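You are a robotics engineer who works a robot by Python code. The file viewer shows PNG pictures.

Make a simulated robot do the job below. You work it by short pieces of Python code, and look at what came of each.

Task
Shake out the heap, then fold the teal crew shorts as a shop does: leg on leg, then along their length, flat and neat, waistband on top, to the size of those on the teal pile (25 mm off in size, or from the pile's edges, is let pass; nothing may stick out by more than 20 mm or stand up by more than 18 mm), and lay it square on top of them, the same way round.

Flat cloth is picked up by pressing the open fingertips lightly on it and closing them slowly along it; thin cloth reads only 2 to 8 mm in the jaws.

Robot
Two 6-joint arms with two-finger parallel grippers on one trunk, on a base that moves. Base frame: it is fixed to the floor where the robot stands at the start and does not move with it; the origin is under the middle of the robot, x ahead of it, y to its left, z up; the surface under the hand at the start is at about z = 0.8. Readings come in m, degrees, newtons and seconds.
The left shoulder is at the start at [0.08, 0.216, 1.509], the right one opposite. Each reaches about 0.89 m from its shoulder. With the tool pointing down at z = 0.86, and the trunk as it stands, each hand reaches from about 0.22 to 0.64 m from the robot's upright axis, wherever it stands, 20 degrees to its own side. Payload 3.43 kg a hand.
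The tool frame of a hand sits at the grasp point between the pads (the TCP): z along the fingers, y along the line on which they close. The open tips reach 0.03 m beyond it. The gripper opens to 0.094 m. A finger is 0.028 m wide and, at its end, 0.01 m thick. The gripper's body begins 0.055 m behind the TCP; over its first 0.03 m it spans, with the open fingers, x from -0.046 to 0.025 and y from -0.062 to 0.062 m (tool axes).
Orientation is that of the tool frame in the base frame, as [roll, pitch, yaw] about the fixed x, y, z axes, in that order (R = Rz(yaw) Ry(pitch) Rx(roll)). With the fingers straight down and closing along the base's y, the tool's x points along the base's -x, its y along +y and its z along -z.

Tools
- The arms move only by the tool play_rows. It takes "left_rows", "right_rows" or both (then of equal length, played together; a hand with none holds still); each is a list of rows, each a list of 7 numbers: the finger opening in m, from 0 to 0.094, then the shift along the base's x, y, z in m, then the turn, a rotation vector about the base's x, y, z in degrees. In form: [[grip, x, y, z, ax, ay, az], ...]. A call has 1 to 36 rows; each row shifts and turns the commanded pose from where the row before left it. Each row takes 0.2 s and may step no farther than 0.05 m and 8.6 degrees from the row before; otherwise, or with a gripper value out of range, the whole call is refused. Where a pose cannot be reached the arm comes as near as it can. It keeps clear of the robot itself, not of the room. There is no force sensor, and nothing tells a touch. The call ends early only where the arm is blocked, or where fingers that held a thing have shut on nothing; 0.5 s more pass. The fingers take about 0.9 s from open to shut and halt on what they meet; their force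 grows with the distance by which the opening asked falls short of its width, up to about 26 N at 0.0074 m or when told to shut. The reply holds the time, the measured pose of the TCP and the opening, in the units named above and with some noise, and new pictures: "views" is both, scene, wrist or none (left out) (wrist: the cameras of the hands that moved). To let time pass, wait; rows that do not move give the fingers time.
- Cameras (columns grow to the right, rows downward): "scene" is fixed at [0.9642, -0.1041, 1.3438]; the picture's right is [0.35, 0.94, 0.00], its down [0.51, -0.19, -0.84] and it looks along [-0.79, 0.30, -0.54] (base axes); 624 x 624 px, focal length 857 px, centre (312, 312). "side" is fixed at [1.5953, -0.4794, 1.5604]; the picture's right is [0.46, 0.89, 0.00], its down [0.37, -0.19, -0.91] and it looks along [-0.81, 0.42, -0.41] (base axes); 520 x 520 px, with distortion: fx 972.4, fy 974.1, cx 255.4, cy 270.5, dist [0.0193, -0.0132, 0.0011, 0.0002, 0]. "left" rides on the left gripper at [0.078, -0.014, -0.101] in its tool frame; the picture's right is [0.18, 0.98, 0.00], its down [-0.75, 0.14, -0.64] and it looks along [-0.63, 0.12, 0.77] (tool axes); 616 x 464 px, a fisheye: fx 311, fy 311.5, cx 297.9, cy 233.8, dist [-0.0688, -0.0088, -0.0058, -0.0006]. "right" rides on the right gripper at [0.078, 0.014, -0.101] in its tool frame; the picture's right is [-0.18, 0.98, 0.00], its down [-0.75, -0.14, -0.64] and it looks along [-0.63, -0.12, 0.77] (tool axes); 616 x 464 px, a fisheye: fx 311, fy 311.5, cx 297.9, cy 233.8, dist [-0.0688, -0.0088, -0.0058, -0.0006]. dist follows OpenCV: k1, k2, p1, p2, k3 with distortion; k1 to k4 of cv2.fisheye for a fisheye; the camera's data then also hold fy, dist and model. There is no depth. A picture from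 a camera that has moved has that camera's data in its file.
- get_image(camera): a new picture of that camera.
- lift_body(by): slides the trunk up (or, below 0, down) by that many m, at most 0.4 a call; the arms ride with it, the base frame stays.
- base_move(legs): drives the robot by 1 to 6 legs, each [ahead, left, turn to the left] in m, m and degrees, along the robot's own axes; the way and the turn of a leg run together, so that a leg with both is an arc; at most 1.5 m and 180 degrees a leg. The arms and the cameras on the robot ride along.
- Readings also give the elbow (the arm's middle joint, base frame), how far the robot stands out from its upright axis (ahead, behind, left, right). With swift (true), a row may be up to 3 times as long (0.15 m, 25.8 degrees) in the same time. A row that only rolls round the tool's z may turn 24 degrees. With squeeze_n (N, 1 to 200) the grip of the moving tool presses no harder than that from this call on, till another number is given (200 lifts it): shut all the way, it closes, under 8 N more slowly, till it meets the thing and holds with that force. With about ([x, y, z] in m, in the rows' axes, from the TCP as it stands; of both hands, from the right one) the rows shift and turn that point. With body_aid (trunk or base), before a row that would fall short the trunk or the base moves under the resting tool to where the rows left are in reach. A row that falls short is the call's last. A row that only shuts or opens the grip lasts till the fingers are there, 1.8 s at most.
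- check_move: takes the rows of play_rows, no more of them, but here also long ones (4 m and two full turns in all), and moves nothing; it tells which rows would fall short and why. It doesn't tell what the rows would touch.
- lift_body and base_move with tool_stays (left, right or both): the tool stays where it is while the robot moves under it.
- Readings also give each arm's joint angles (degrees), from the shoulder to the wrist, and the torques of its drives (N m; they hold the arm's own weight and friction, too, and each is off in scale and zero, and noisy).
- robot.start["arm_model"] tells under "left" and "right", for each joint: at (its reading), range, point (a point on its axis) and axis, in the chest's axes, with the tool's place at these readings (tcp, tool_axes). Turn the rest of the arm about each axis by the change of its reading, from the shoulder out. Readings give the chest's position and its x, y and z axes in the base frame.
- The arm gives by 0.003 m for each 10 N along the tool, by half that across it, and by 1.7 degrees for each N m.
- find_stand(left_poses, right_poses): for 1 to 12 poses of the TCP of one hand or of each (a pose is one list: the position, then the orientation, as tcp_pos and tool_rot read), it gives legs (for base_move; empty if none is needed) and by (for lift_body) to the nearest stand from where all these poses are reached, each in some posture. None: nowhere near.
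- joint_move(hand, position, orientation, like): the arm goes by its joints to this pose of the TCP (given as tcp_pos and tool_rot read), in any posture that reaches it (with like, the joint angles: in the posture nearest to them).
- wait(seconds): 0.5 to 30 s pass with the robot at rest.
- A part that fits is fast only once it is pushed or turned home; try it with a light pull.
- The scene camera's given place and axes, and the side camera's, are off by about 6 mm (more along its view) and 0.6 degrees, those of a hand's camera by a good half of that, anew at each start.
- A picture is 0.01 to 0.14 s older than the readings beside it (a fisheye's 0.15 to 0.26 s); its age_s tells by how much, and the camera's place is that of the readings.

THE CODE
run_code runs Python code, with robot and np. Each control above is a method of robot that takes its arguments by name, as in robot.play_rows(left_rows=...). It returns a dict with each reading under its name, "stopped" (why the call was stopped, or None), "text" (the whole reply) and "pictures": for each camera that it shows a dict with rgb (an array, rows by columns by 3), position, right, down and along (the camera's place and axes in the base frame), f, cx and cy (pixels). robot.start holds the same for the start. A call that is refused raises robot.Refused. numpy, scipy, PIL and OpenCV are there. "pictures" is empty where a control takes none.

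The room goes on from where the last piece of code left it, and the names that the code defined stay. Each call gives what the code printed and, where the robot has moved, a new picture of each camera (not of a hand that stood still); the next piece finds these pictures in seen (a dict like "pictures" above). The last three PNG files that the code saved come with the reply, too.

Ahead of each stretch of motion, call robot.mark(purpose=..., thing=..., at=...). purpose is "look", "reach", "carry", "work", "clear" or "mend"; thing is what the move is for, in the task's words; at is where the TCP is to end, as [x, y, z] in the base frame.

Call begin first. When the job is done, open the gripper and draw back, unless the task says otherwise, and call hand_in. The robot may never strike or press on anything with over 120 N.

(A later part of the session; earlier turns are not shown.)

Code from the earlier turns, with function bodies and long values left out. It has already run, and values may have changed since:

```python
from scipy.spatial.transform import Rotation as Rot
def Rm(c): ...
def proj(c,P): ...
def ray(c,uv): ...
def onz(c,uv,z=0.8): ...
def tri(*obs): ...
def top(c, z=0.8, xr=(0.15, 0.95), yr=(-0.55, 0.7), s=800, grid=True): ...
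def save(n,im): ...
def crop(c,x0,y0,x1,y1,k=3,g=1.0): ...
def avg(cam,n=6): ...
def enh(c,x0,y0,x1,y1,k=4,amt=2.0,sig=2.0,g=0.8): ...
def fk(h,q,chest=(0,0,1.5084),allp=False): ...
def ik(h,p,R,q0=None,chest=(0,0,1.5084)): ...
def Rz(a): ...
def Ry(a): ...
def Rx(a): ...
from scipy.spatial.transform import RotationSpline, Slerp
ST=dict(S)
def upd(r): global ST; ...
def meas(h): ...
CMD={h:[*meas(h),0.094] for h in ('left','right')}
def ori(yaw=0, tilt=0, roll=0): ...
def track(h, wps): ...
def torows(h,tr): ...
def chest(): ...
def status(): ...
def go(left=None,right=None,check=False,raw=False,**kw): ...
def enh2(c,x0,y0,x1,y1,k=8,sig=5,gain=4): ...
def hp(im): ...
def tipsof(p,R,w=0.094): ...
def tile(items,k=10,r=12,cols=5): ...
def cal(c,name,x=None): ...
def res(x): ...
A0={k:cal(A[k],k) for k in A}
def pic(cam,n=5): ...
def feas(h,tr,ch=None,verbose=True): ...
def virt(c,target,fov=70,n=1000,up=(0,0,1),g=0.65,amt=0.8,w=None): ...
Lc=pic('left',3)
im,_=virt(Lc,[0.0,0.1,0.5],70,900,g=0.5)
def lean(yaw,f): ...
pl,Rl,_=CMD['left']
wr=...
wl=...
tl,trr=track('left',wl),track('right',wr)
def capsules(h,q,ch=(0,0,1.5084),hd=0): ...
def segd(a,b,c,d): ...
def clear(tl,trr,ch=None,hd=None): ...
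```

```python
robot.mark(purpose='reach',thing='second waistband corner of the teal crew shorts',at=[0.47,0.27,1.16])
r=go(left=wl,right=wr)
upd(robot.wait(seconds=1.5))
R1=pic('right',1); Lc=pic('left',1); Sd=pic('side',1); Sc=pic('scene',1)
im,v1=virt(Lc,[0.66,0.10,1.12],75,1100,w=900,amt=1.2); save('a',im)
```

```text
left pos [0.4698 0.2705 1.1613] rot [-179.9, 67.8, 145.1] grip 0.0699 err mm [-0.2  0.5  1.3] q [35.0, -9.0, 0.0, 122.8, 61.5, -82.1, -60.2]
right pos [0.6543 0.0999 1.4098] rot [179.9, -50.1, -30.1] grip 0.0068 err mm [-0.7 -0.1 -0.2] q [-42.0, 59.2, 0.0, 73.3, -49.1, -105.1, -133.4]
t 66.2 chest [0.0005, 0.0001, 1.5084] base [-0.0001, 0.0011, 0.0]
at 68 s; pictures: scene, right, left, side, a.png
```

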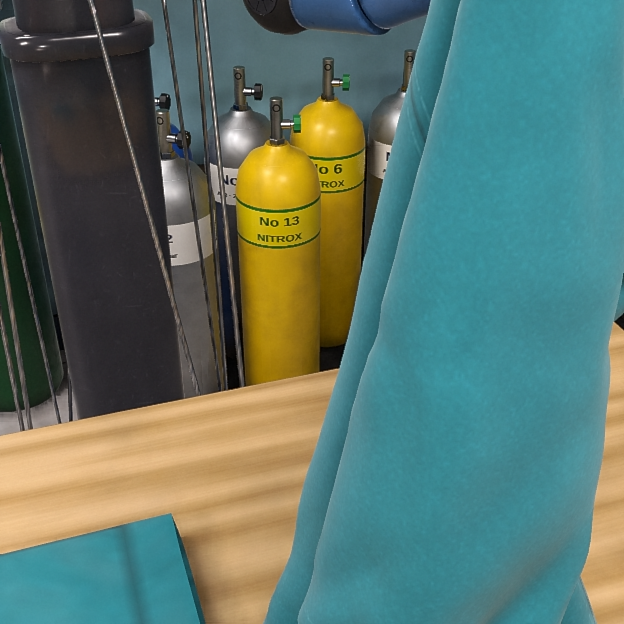

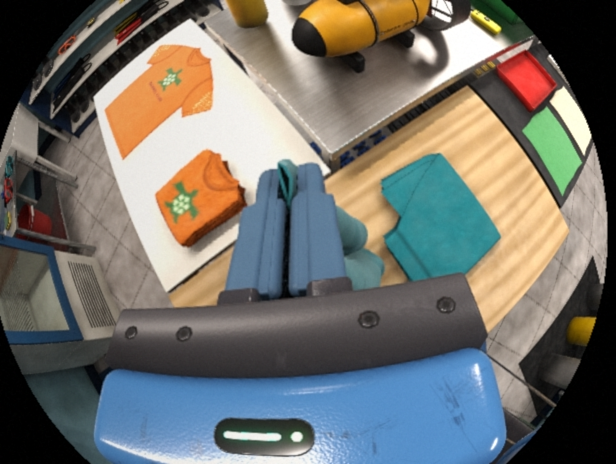

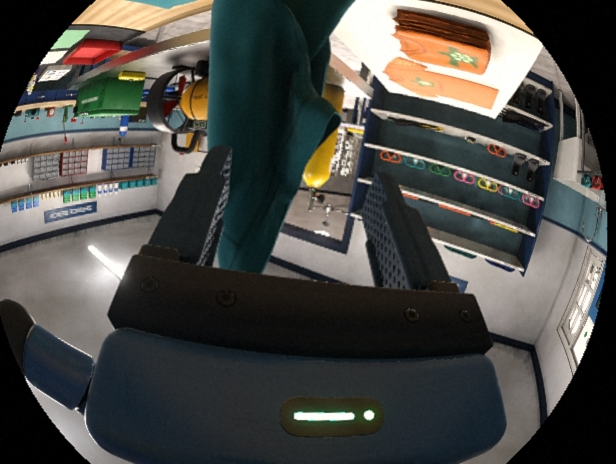

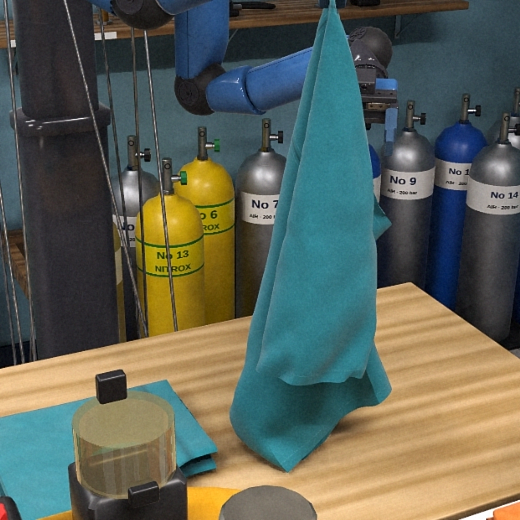

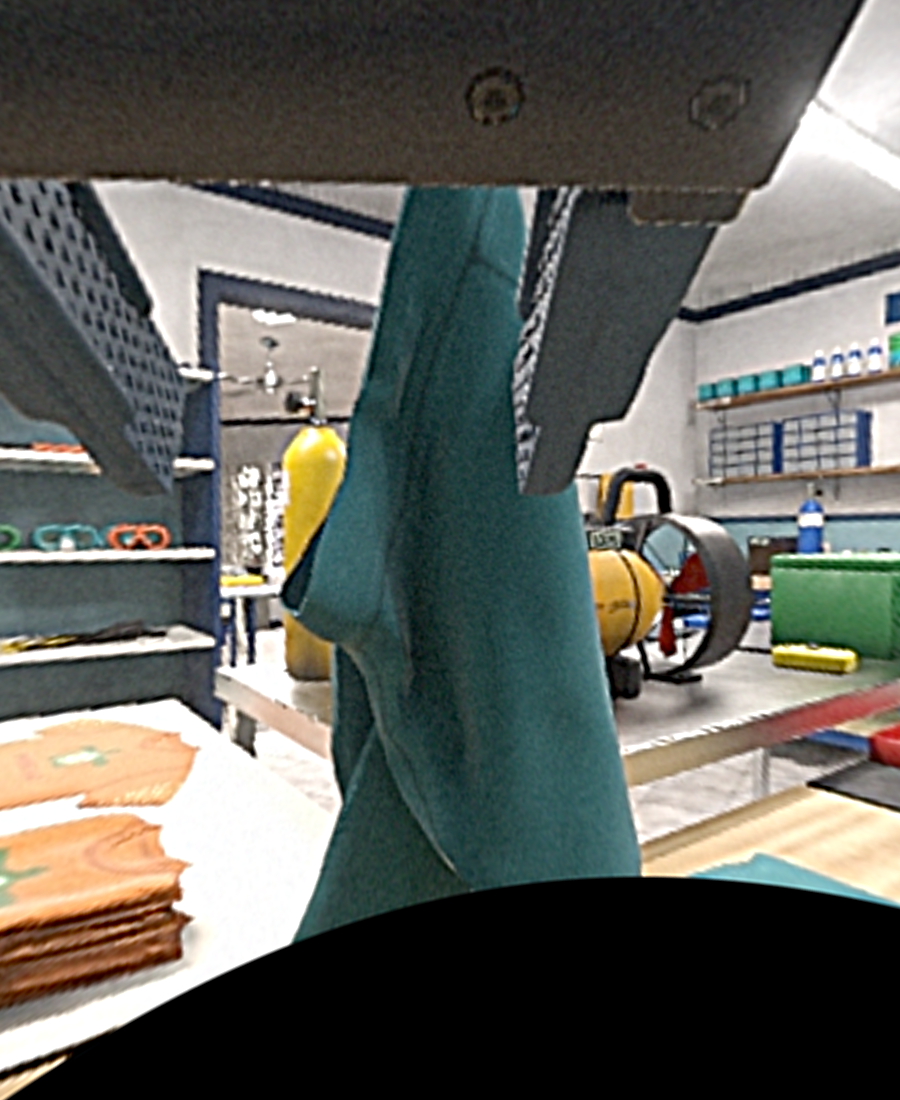

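```python
Lc=pic('left',2); Sd=pic('side',2); R1=pic('right',3)
im,v1=virt(Lc,[0.66,0.16,1.10],35,900,w=900,amt=1.2,g=0.5); save('a',im); save('b',enh(Sd,340,170,420,270,9,1.0,2,0.7))
im,v0=virt(Lc,[0.66,0.10,1.12],75,1100,w=900,amt=1.2)
print(tri((Sd,(391,224)),(v0,(290,607))), tri((Sd,(376,239)),(v0,(345,645))))
save('c',top(R1,0.822,(0.35,0.85),(-0.4,0.1),1800))
```

```text
(array([0.65268206, 0.1980285 , 1.0983075 ]), [0.0042434747004480135, 0.004243474700447874]) (array([0.64711507, 0.1770639 , 1.08007444]), [0.006607798982739634, 0.006607798982739865])
at 69 s; pictures: a.png, b.png, c.png
```

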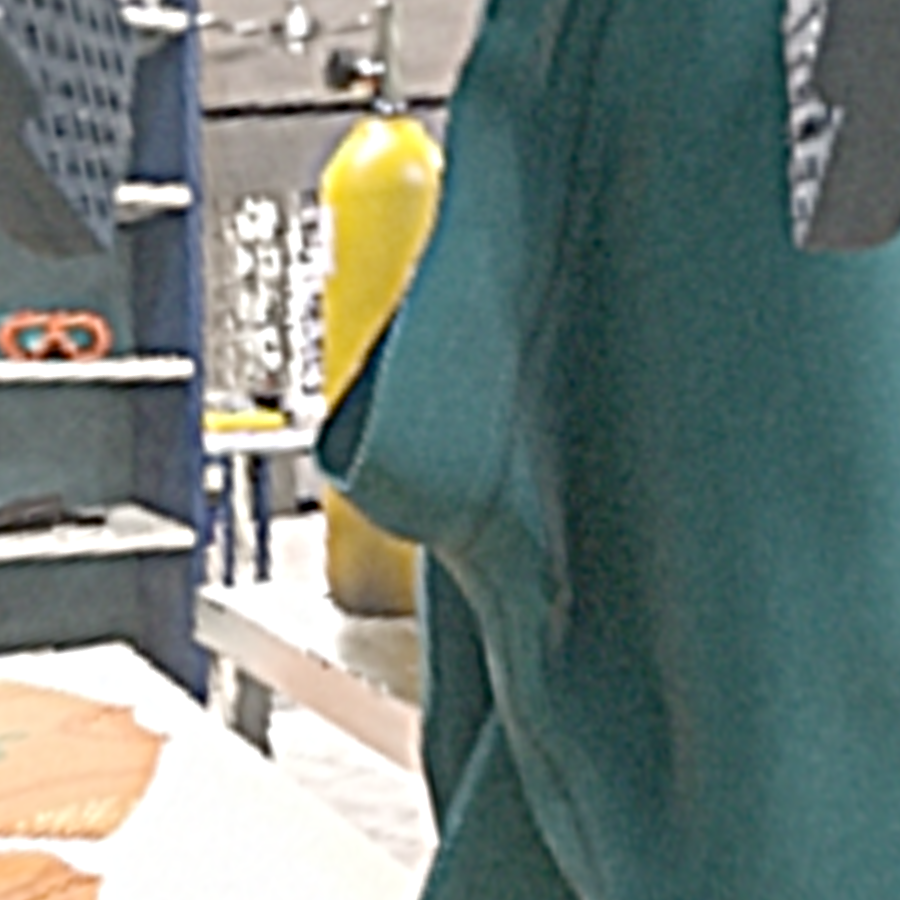

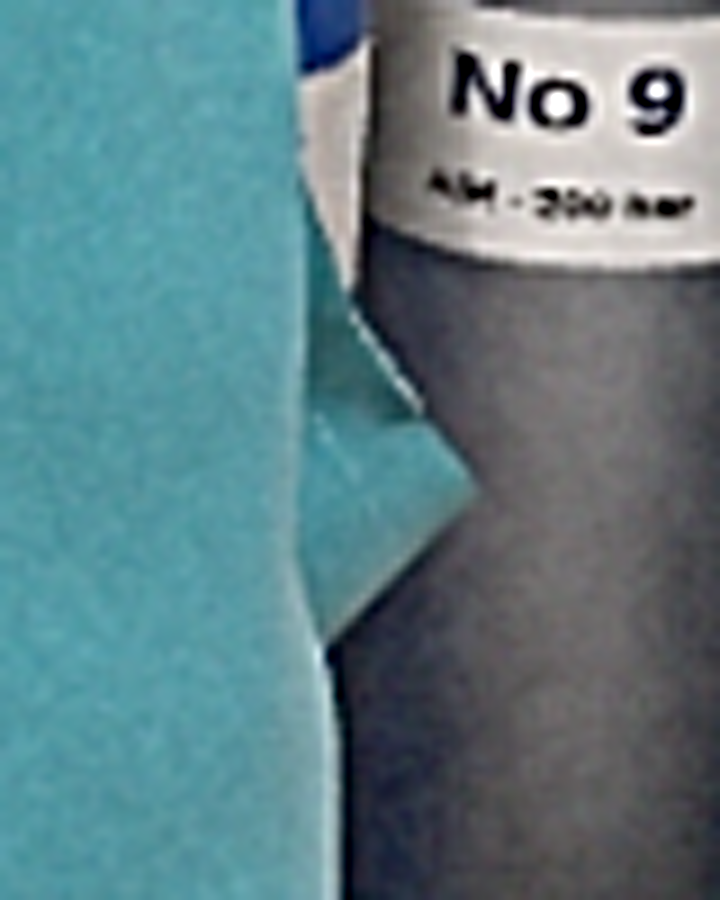

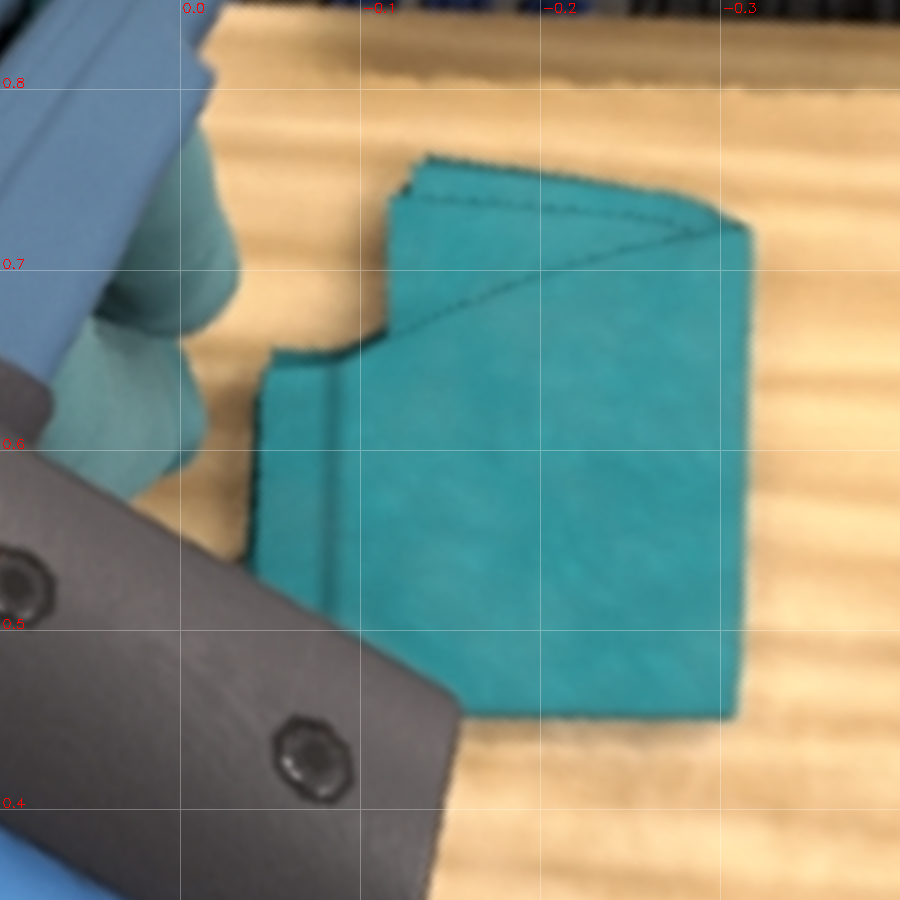

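```python
Lprev=Lc; vprev=v1
Rg=ori(-76,62); c0=np.array([0.655,0.20,1.10]); pp=c0+Rg@np.array([-0.016,0,-0.085])
wl=[(4,[0.555,0.30,1.16],ori(-56,65),0.066),(4,pp,Rg,0.064)]
print(pp)
if feas('left',track('left',wl))<1:
    robot.mark(purpose='reach',thing='second waistband corner of the teal crew shorts',at=list(pp))
    r=go(left=wl)
    Lc=pic('left',2); Sd=pic('side',2)
    im,v1=virt(Lc,c0,60,900,w=900,amt=1.2,g=0.5); save('a',im); save('b',enh(Sd,340,140,460,270,8,1.0,2,0.7))
```

```text
[0.63866084 0.2655328  1.15403224]
left worst 0.0 min [  24.   -2.    0.   63.   63. -103.  -86.] max [ 35.  36.   0. 116.  66. -87. -63.] maxstep [3. 6. 0. 9. 1. 4. 5.]
left pos [0.6386 0.2659 1.1551] rot [-179.6, 62.0, 104.1] grip 0.0638 err mm [-0.1  0.4  1.1] q [23.7, 36.0, 0.0, 63.3, 63.2, -103.1, -86.1]
right pos [0.6546 0.1001 1.4096] rot [179.9, -50.1, -30.1] grip 0.0068 err mm [-0.4  0.1 -0.4] q [-42.0, 59.2, 0.0, 73.3, -49.1, -105.1, -133.4]
t 71.1 chest [0.0007, 0.0004, 1.5084] base [-0.0001, 0.0011, 0.0]
at 72 s; pictures: scene, left, side, a.png, b.png
```

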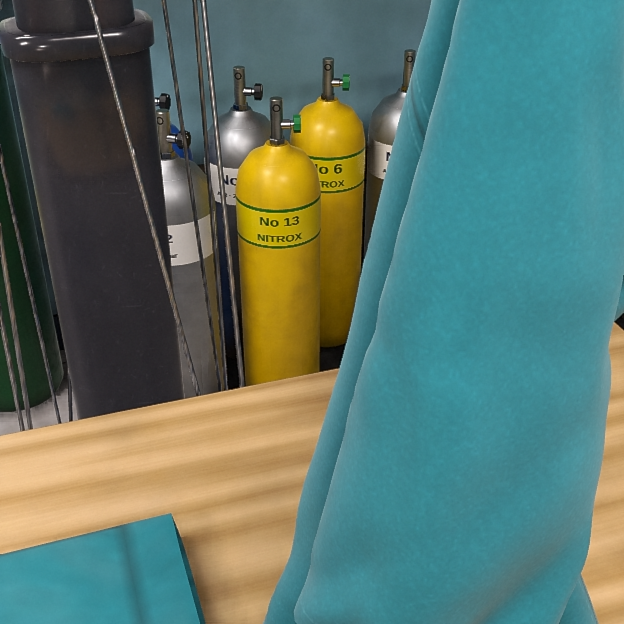

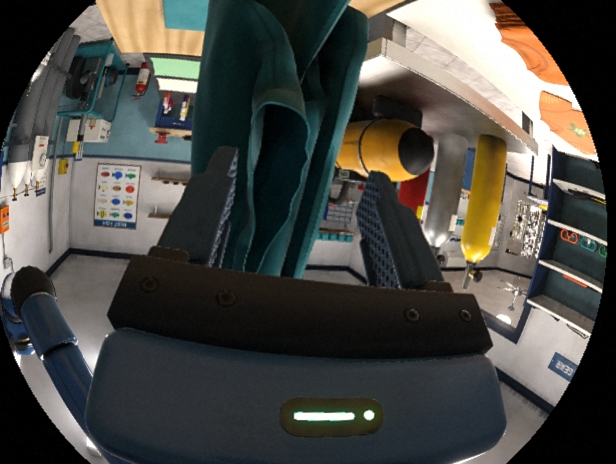

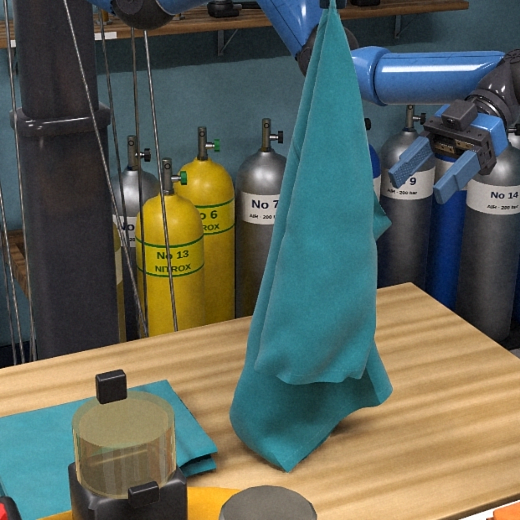

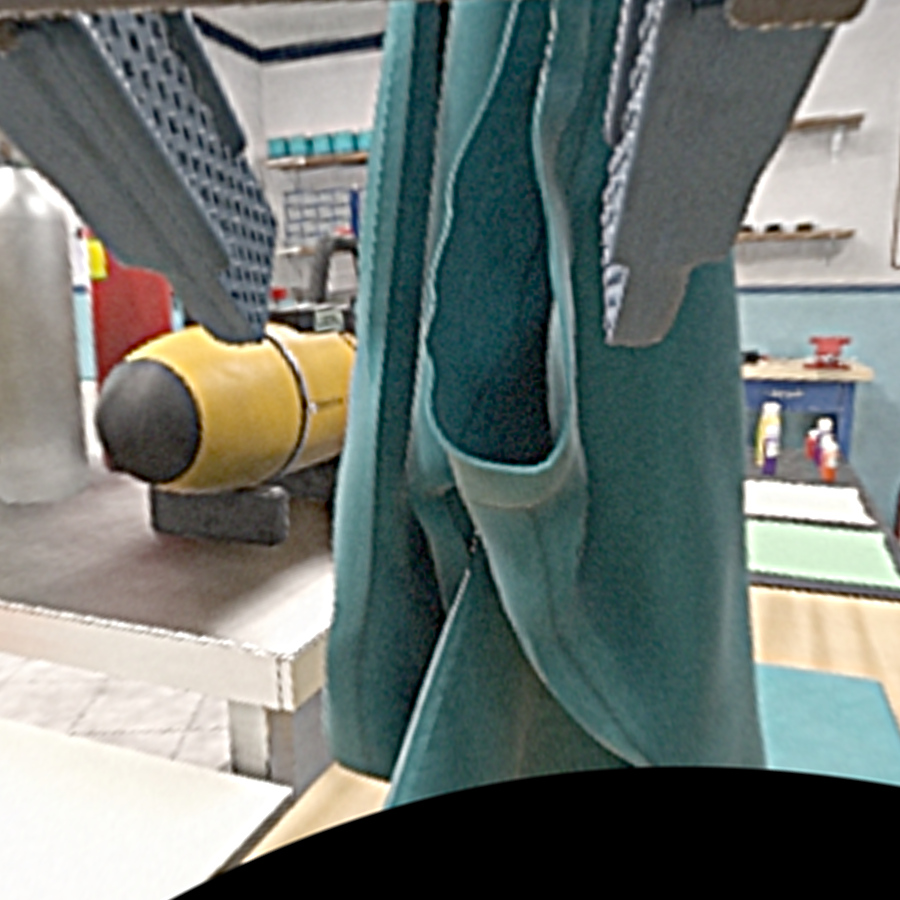

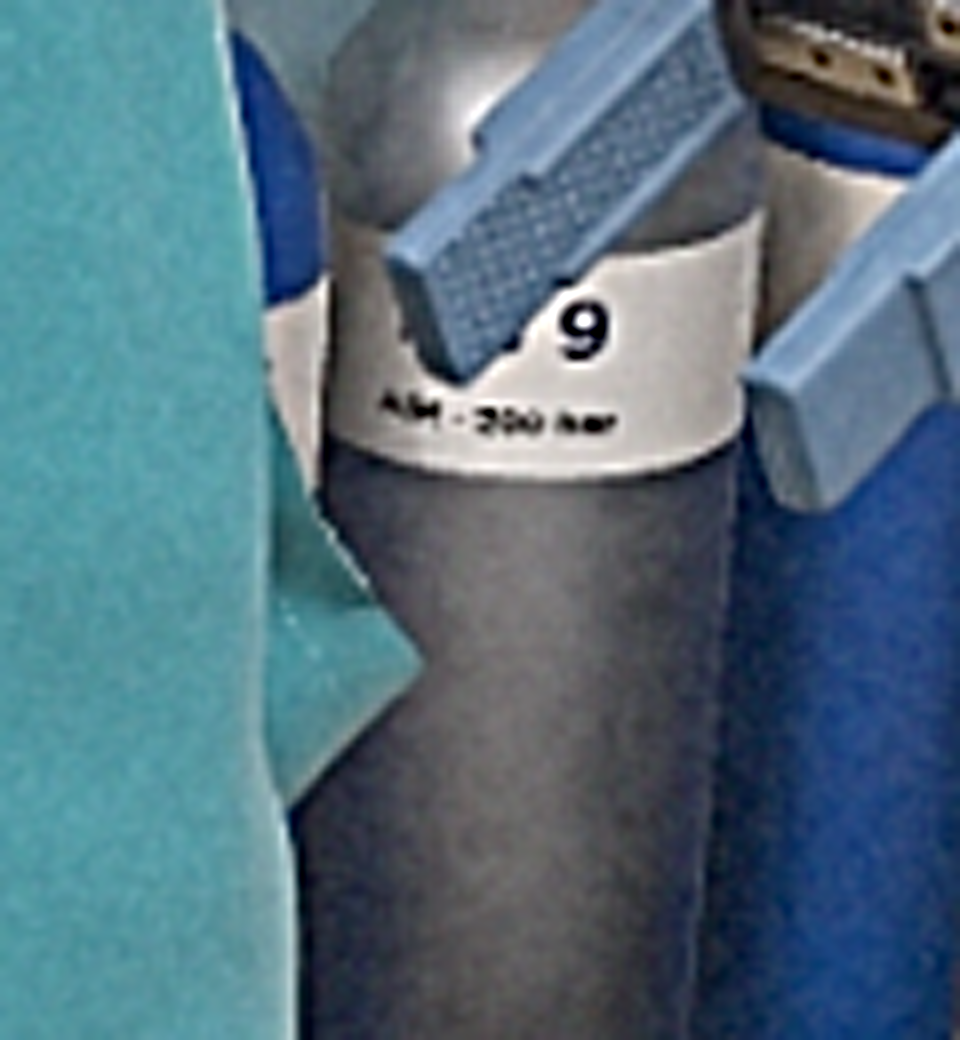

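```python
c=tri((v1,(525,467)),(vprev,(340,486)),(Sd,(392.8,222.5))); print(c)
s2=tri((v1,(535,506)),(vprev,(450,540))); print(s2)
print(tri((v1,(575,400)),(vprev,(385,400))), tri((v1,(432,420)),(vprev,(318,440))))
d=s2[0]-c[0]; print(d,np.degrees(np.arctan2(d[1],d[0])),np.degrees(np.arctan2(-d[2],np.hypot(d[0],d[1]))))
```

```text
(array([0.63690927, 0.20669806, 1.0964854 ]), [0.003183382373553273, 0.006134581762018065, 0.008363352774561237])
(array([0.63876883, 0.17221109, 1.08087123]), [0.0009369693551498252, 0.0009369693551494844])
(array([0.62457742, 0.19544808, 1.11386477]), [0.0005668035649300802, 0.0005668035649300351]) (array([0.6621652 , 0.19345921, 1.10496478]), [0.0014257717963578396, 0.0014257717963579168])
[ 0.00185956 -0.03448697 -0.01561417] -86.91356781955538 24.32767555425496
at 72 s; pictures: none, as the robot has not moved
```

```python
print(tri((v1,(525,467)),(vprev,(340,486))))
Rg=ori(-83,62); pg=np.array([0.642,0.201,1.096])+Rg@np.array([-0.016,0,0.002])
wl=[(3,pg-Rg[:,2]*0.045,Rg,0.066),(3,pg,Rg,0.066)]
if feas('left',track('left',wl))<1:
    robot.mark(purpose='reach',thing='second waistband corner of the teal crew shorts',at=list(pg))
    r=go(left=wl)
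    Lc=pic('left',1); Sd=pic('side',1)
    im,v2=virt(Lc,pg,70,800,w=800,amt=1.0,g=0.5); save('a',im); save('b',enh(Sd,340,140,460,270,7,1.0,2,0.7))
```

```text
(array([0.63553746, 0.20048121, 1.09640336]), [0.0005737885561054492, 0.0005737885561052697])
left worst 0.0 min [  16.   36.    0.   54.   62. -103.  -94.] max [ 22.  38.   0.  61.  63. -98. -89.] maxstep [1. 1. 0. 3. 0. 2. 2.]
left pos [0.6433 0.1919 1.1095] rot [180.0, 61.7, 96.7] grip 0.0669 err mm [0.2 0.1 0.3] q [16.0, 36.5, 0.0, 54.4, 61.5, -98.6, -93.7]
right pos [0.6548 0.0999 1.4096] rot [179.9, -50.1, -30.1] grip 0.0068 err mm [-0.2 -0.1 -0.4] q [-42.0, 59.2, 0.0, 73.3, -49.1, -105.1, -133.4]
t 73.7 chest [0.0009, 0.0002, 1.5084] base [-0.0001, 0.0011, 0.0]
at 74 s; pictures: scene, left, side, a.png, b.png
```

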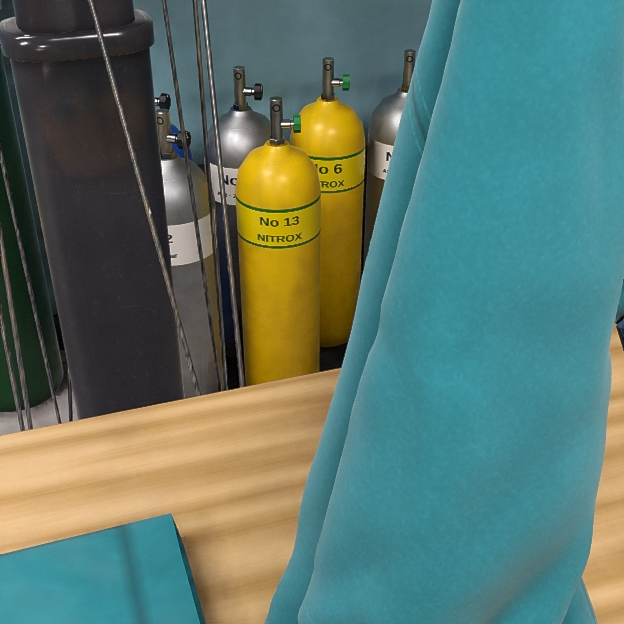

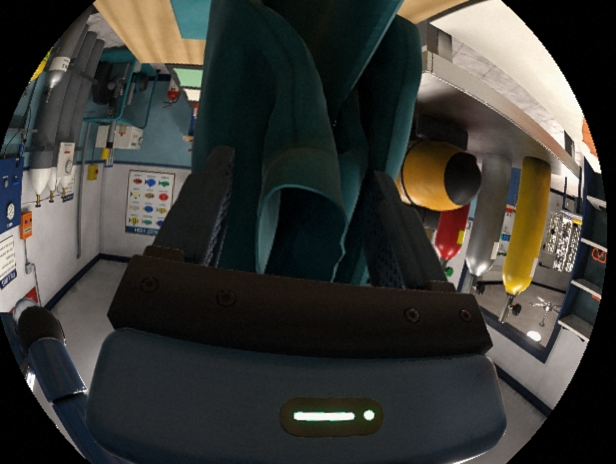

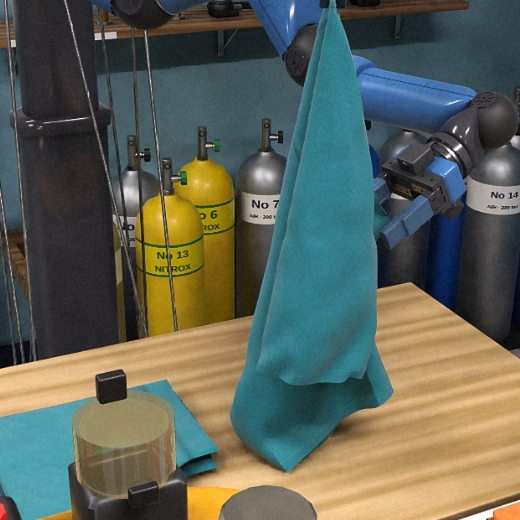

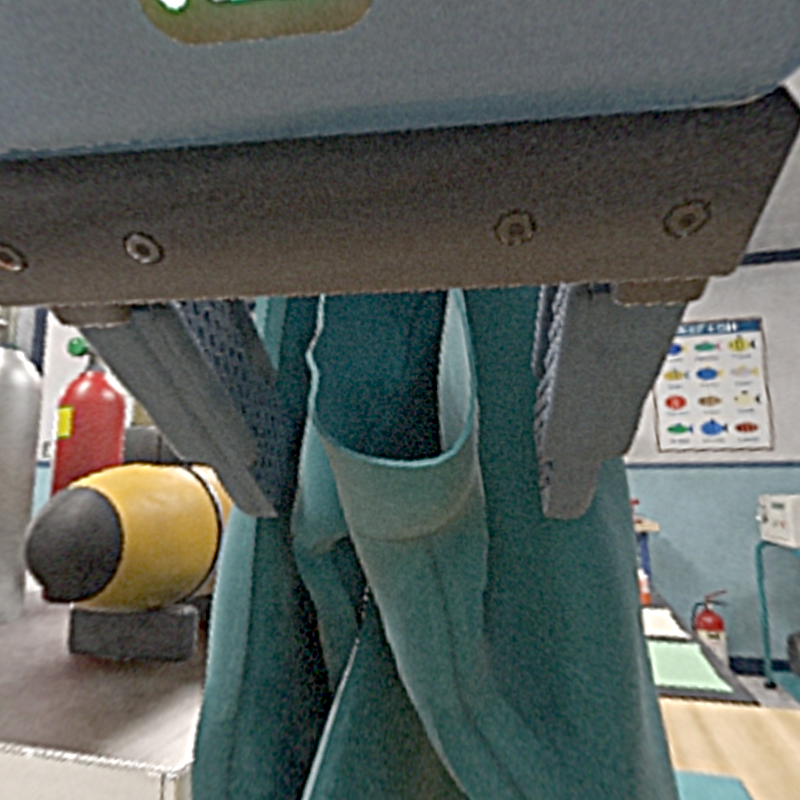

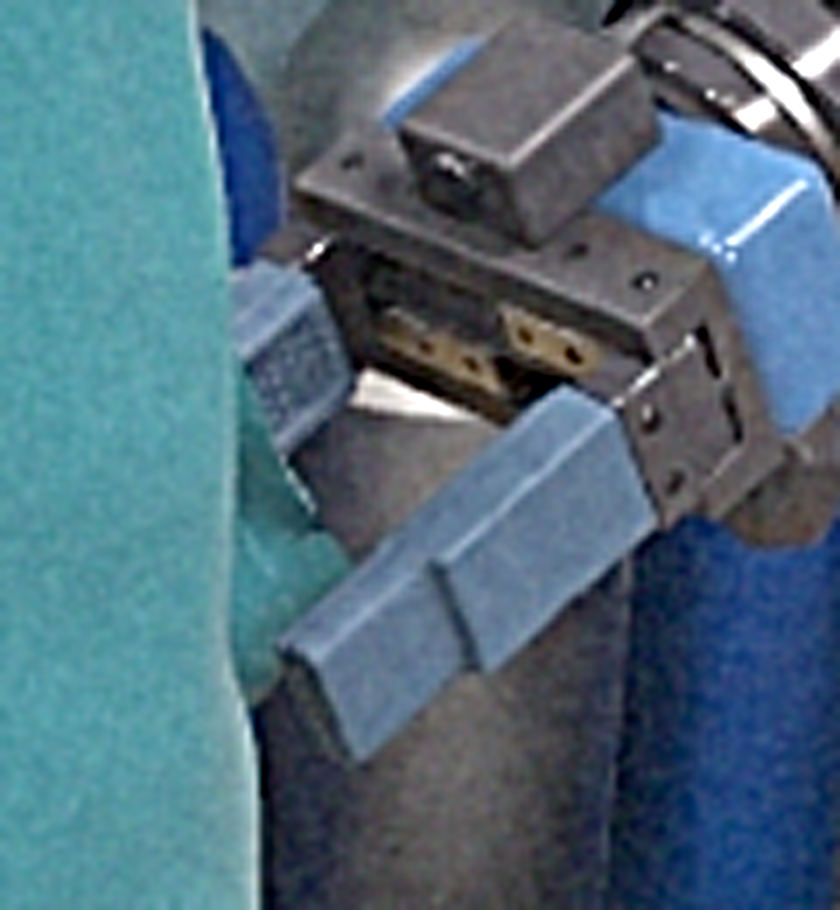

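```python
r=go(left=[(5,None,None,0.0),(1,None,None,0.0)])
wl=[(6,[0.655,0.31,1.18],Slerp([0,1],Rot.from_matrix([CMD['left'][1],lean(-90,50)]))(0.5).as_matrix(),0),(7,[0.66,0.395,1.33],lean(-90,50),0)]
wr=[(6,[0.655,0.085,1.385],Slerp([0,1],Rot.from_matrix([CMD['right'][1],lean(90,50)]))(0.5).as_matrix(),0),(7,[0.66,0.075,1.33],lean(90,50),0)]
tl,trr=track('left',wl),track('right',wr)
feas('left',tl);feas('right',trr); go(left=wl,right=wr,check=True); print(clear(tl,trr)); print([round(float(np.linalg.norm(a[0]-b[0])),3) for a,b in zip(tl,trr)])
```

```text
left pos [0.6429 0.1917 1.1096] rot [179.5, 62.0, 96.4] grip 0.0072 err mm [-0.2 -0.1  0.4] q [16.1, 36.3, 0.0, 54.7, 61.8, -98.5, -93.8]
right pos [0.6547 0.1    1.4096] rot [179.9, -50.1, -30.1] grip 0.0068 err mm [-0.3 -0.  -0.4] q [-42.0, 59.2, 0.0, 73.3, -49.1, -105.1, -133.4]
t 82.8 chest [0.0009, 0.0002, 1.5084] base [-0.0001, 0.0011, 0.0]
left worst 0.0 min [  18.   31.    0.   61.   17.  -98. -104.] max [ 23.  35.   0. 108.  58. -95. -93.] maxstep [1. 1. 0. 6. 4. 1. 1.]
right worst 0.0 min [ -41.   41.    0.   75.  -47. -105. -128.] max [-35.  58.   0.  95. -26. -91. -67.] maxstep [1. 2. 0. 2. 2. 3. 5.]
left rows 13 max step 0.027 turn 6.3
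right rows 13 max step 0.010 turn 6.1
every row is in reach
[0.17 0.18 0.18 0.19 0.2  0.2  0.21 0.21 0.21 0.22 0.22 0.21 0.21]
[0.313, 0.311, 0.309, 0.307, 0.306, 0.304, 0.303, 0.302, 0.302, 0.304, 0.307, 0.312, 0.32]
at 83 s; pictures: scene, left, side
```

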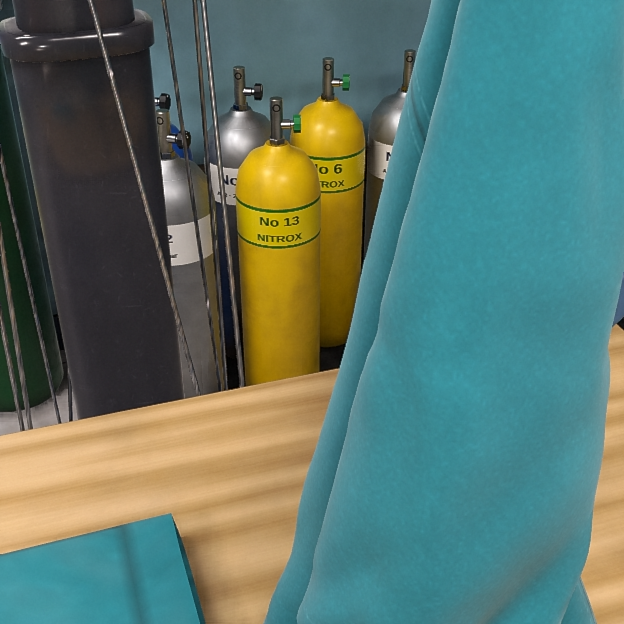

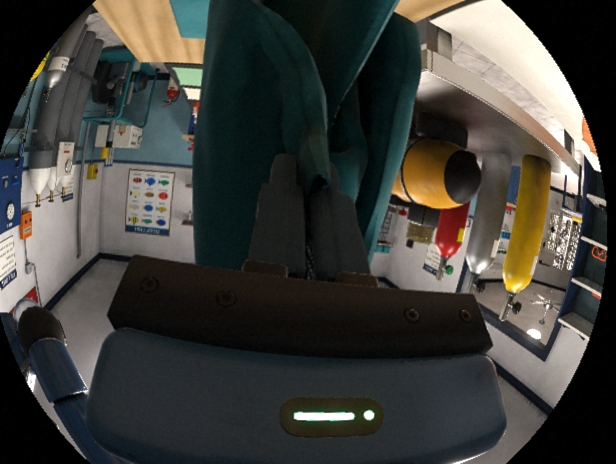

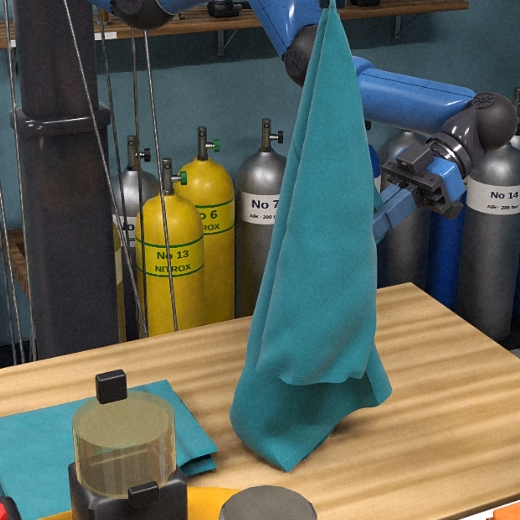

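```python
robot.mark(purpose='work',thing='spread and shake out the teal crew shorts',at=[0.66,0.395,1.33])
r=go(left=wl,right=wr)
upd(robot.wait(seconds=0.6))
Sd=pic('side',1); save('a',enh(Sd,260,0,520,480,2,1.0,2,0.8))
```

```text
left pos [0.6601 0.3946 1.3308] rot [129.7, -0.2, 90.2] grip 0.0072 err mm [ 0.1 -0.4  0.8] q [22.9, 34.6, 0.0, 108.2, 17.2, -94.6, -103.7]
right pos [0.6587 0.0748 1.3308] rot [-130.1, 0.0, -89.8] grip 0.0068 err mm [-1.3 -0.2  0.8] q [-34.5, 40.9, 0.0, 95.4, -25.6, -91.7, -67.1]
t 85.9 chest [0.0007, -0.0001, 1.5084] base [-0.0001, 0.0011, 0.0]
at 87 s; pictures: scene, right, left, side, a.png
```

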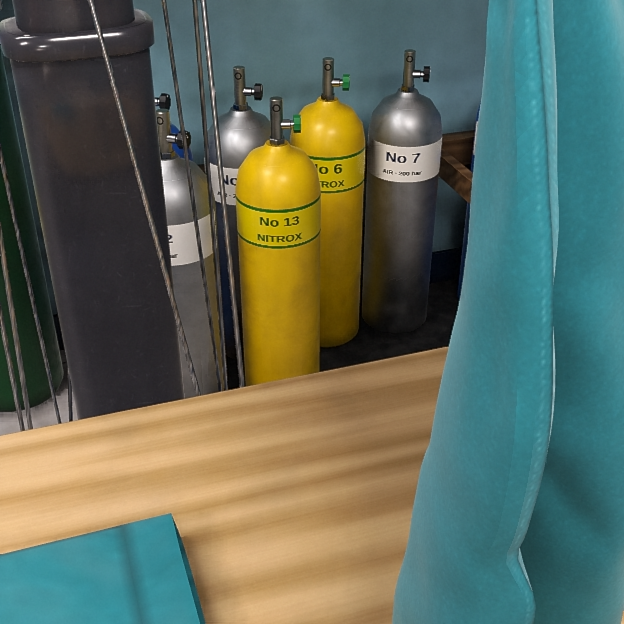

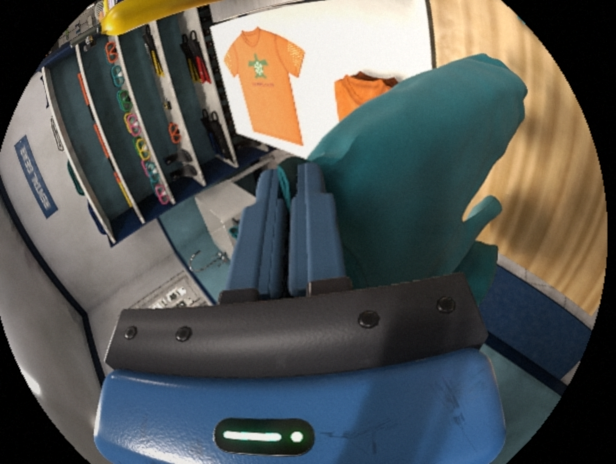

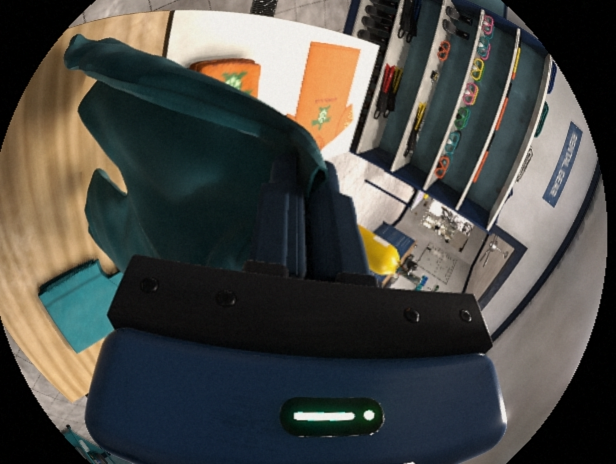

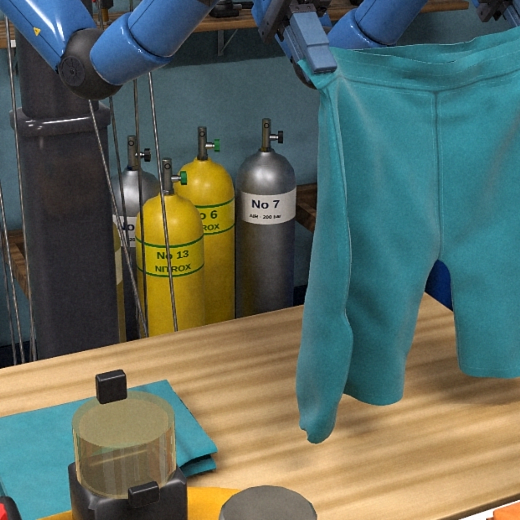

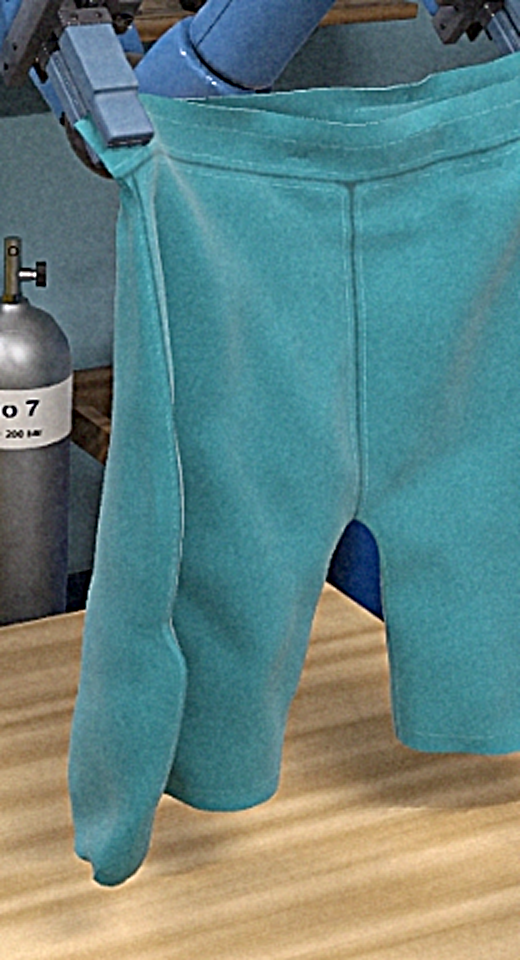

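```python
robot.mark(purpose='carry',thing='teal crew shorts to the free part of the table',at=[0.66,0.395,1.33])
r=upd(robot.base_move(legs=[[-0.10,0.235,0]],tool_stays='both'))
print(r['text']); status()
```

```text
t: 93.2
left_tcp_pos: [0.6608, 0.3932, 1.3325]
left_tool_rot: [129.9, -0.2, 90.3]
left_grip_width: 0.0072
left_joint angles: [-4.6, 42.8, 0.0, 90.3, -3.4, -83.4, -86.2]
left_joint torques: [0.23, 15.92, -0.15, 4.9, -0.17, 0.99, -0.09]
left_elbow: [0.255, 0.427, 1.268]
right_tcp_pos: [0.6606, 0.073, 1.3326]
right_tool_rot: [-130.0, -0.1, -89.6]
right_grip_width: 0.0068
right_joint angles: [-7.5, 43.4, 0.0, 89.8, -5.9, -83.9, -85.2]
right_joint torques: [0.77, 14.86, 0.03, 10.4, -0.05, 0.96, 0.13]
right_elbow: [0.257, 0.053, 1.271]
trunk travel left (down, up): [-0.84, 0.0]
robot x, y, heading: [-0.0965, 0.2318, 0.0]
stands out: [0.79, 0.4, 0.38, 0.38]
chest position: [-0.1052, 0.217, 1.5097]
chest axes: [[1.0, 0.0021, 0.0054], [-0.0022, 0.9999, 0.01], [-0.0054, -0.01, 0.9999]]
left pos [0.6608 0.3932 1.3325] rot [129.9, -0.2, 90.3] grip 0.0072 err mm [ 0.8 -1.8  2.5] q [-4.6, 42.8, 0.0, 90.3, -3.4, -83.4, -86.2]
right pos [0.6606 0.073  1.3326] rot [-130.0, -0.1, -89.6] grip 0.0068 err mm [ 0.6 -2.   2.6] q [-7.5, 43.4, 0.0, 89.8, -5.9, -83.9, -85.2]
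t 93.2 chest [-0.1052, 0.217, 1.5097] base [-0.0965, 0.2318, 0.0]
at 93 s; pictures: scene, side
```

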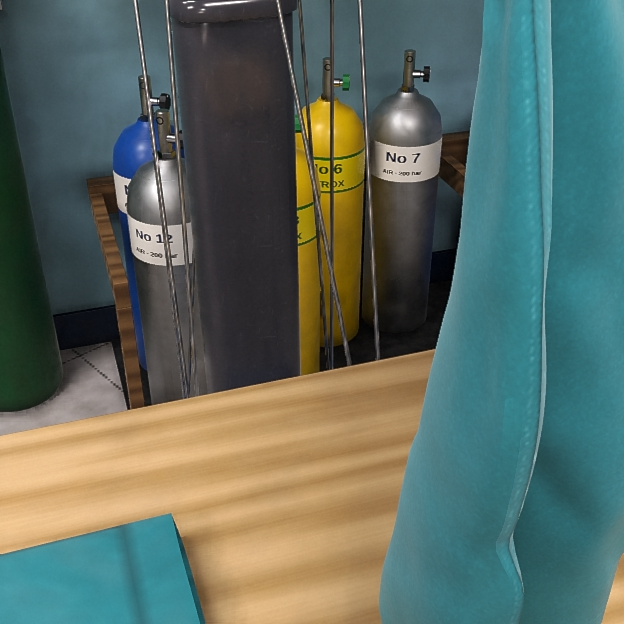

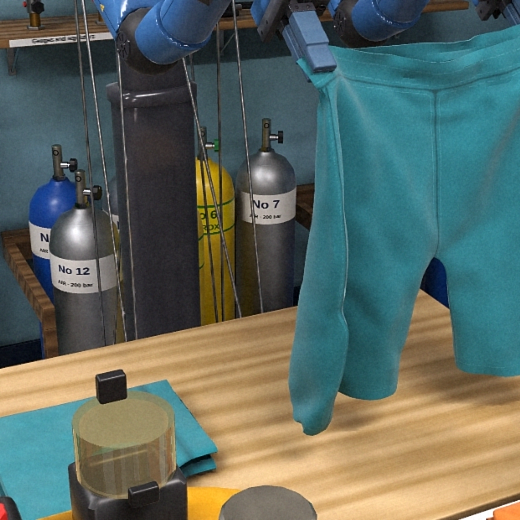

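```python
r=upd(robot.wait(seconds=0.5)); print(r['text'])
Sd=pic('side',1); R1=pic('right',1); Lc=pic('left',1); Sc=pic('scene',1)
save('a',enh(Sd,260,300,520,480,4,1.0,2,0.8))
im,v1=virt(R1,[0.68,0.15,0.9],60,800,up=(1,0,0)); save('b',im)
im,v2=virt(Lc,[0.68,0.33,0.9],60,800,up=(1,0,0),g=0.5); save('c',im)
```

```text
t: 96.6
left_tcp_pos: [0.6608, 0.3926, 1.3325]
left_tool_rot: [129.9, -0.2, 90.3]
left_grip_width: 0.0072
left_joint angles: [-4.6, 42.8, 0.0, 90.3, -3.4, -83.4, -86.2]
left_joint torques: [0.17, 16.23, -0.46, 4.99, -0.19, 1.03, -0.03]
left_elbow: [0.255, 0.427, 1.268]
right_tcp_pos: [0.66, 0.0729, 1.3326]
right_tool_rot: [-130.0, 0.0, -89.6]
right_grip_width: 0.0068
right_joint angles: [-7.5, 43.4, 0.0, 90.0, -6.0, -84.0, -85.1]
right_joint torques: [0.8, 14.75, -0.06, 10.45, -0.07, 0.92, 0.1]
right_elbow: [0.257, 0.053, 1.271]
trunk travel left (down, up): [-0.84, 0.0]
robot x, y, heading: [-0.0965, 0.2318, 0.0]
stands out: [0.79, 0.4, 0.38, 0.38]
chest position: [-0.1051, 0.2163, 1.5097]
chest axes: [[1.0, 0.0021, 0.0054], [-0.0021, 0.9999, 0.0104], [-0.0053, -0.0104, 0.9999]]
at 97 s; pictures: scene, side, a.png, b.png, c.png
```

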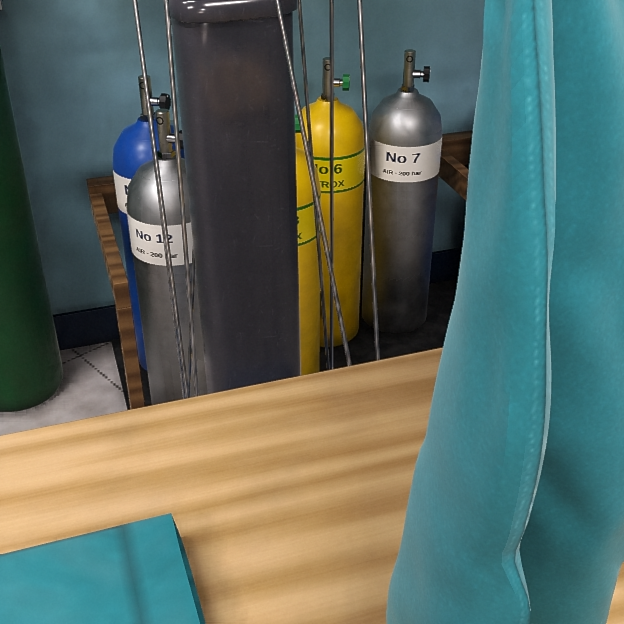

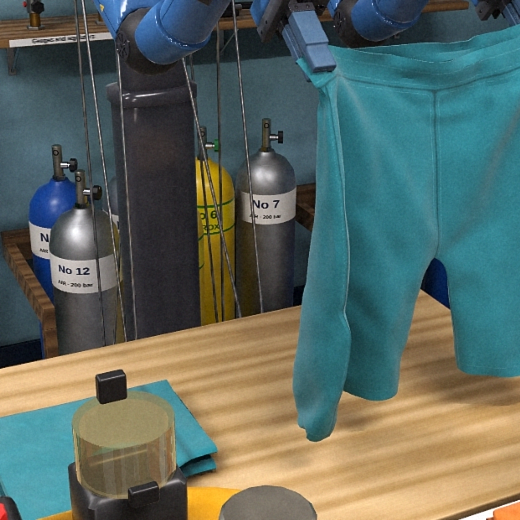

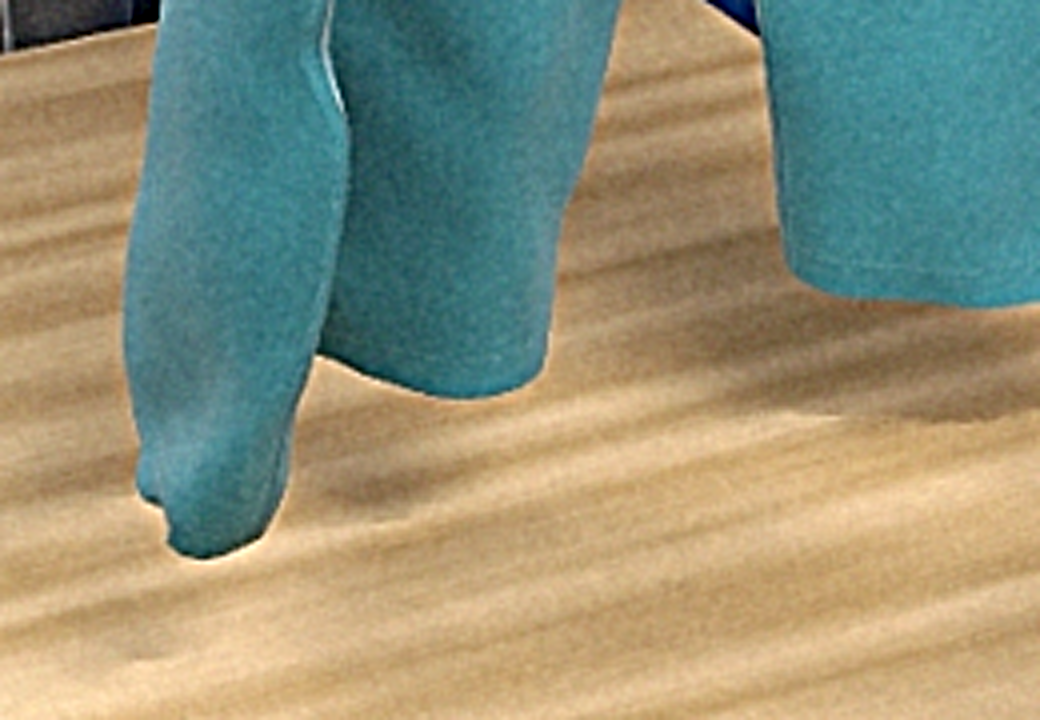

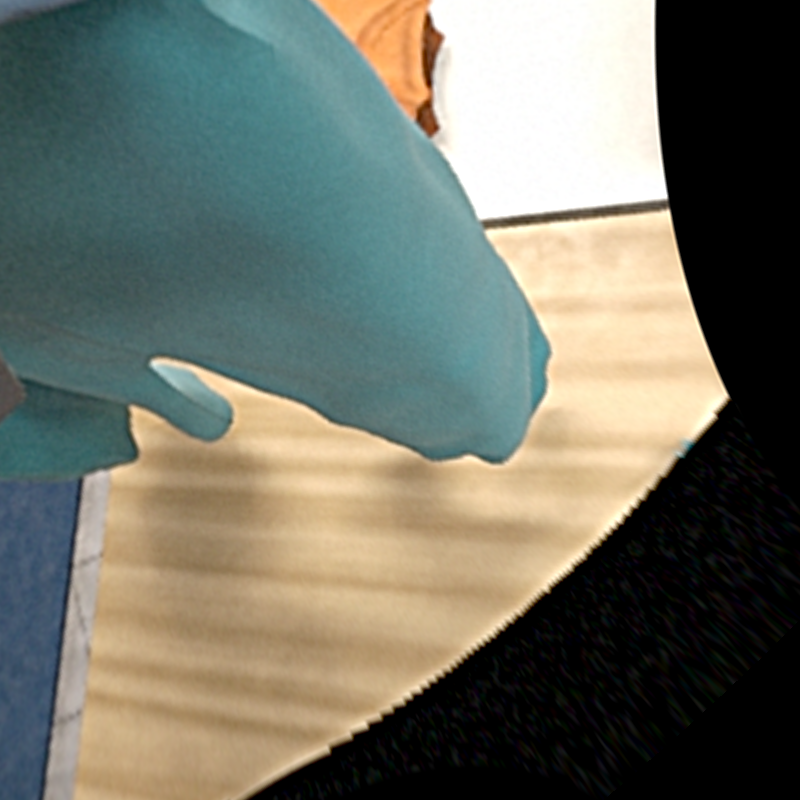

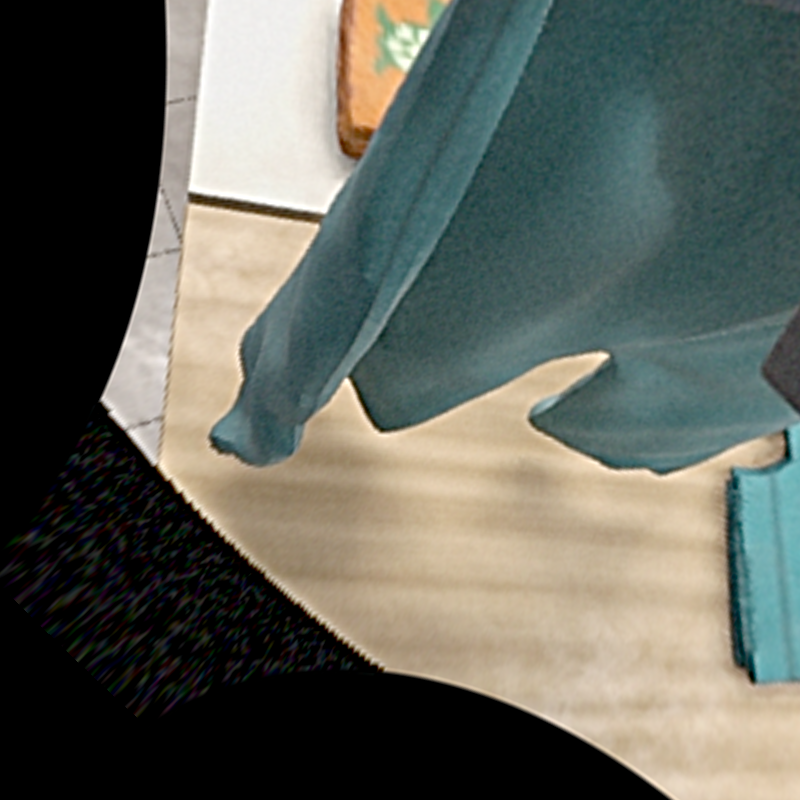

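```python
def sync():
    for h in ('left','right'): CMD[h][0],CMD[h][1]=meas(h)
sync()
def pair(x,z,f,half=0.164,yc=0.235,sk=0.0,g=0):
    Rk=Rz(sk); c=np.array([x,yc,z]); d=Rk@np.array([0,half,0])
    return (c+d,Rk@lean(-90,f),g),(c-d,Rk@lean(90,f),g)
def wps2(lst): 
    return [(n,*a) for n,(a,b) in lst],[(n,*b) for n,(a,b) in lst]
wl,wr=wps2([(3,pair(0.70,1.385,55)),(1,pair(0.70,1.30,55)),(1,pair(0.70,1.30,55)),(1,pair(0.70,1.39,55)),(1,pair(0.70,1.39,55)),(1,pair(0.70,1.30,55)),(1,pair(0.70,1.30,55)),(1,pair(0.70,1.38,55)),(1,pair(0.70,1.38,55)),(6,pair(0.785,1.29,62,sk=-2))])
tl,trr=track('left',wl),track('right',wr)
if feas('left',tl)<1 and feas('right',trr)<1:
    robot.mark(purpose='work',thing='shake out the teal crew shorts',at=[0.79,0.40,1.29])
    r=go(left=wl,right=wr,swift=True)
    Sd=pic('side',1); R1=pic('right',1); Lc=pic('left',1)
    im,v1=virt(R1,[0.8,0.15,0.9],60,700,up=(1,0,0)); im2,v2=virt(Lc,[0.8,0.33,0.9],60,700,up=(1,0,0),g=0.5); save('a',np.hstack([im2,im]))
```

```text
left worst 0.0 min [ -4.  43.   0.  50.  -3. -83. -89.] max [ -2.  56.   0.  86.  -1. -44. -87.] maxstep [ 0.  8.  0. 13.  0. 10.  1.]
right worst 0.0 min [ -7.  44.   0.  54. -11. -83. -85.] max [ -7.  54.   0.  86.  -6. -46. -78.] maxstep [ 0.  8.  0. 11.  2. 10.  2.]
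left pos [0.7913 0.3995 1.2885] rot [118.0, 0.0, 88.1] grip 0.0072 err mm [ 0.6  0.6 -1.5] q [-2.7, 55.0, 0.0, 50.2, -0.4, -43.4, -88.9]
right pos [0.7798 0.0708 1.2887] rot [-118.3, 0.1, -91.8] grip 0.0068 err mm [ 0.5 -0.3 -1.3] q [-6.7, 53.2, 0.0, 54.6, -10.7, -47.1, -79.0]
t 101.3 chest [-0.1033, 0.2165, 1.5096] base [-0.0964, 0.2318, 0.0]
at 102 s; pictures: scene, right, left, side, a.png
```

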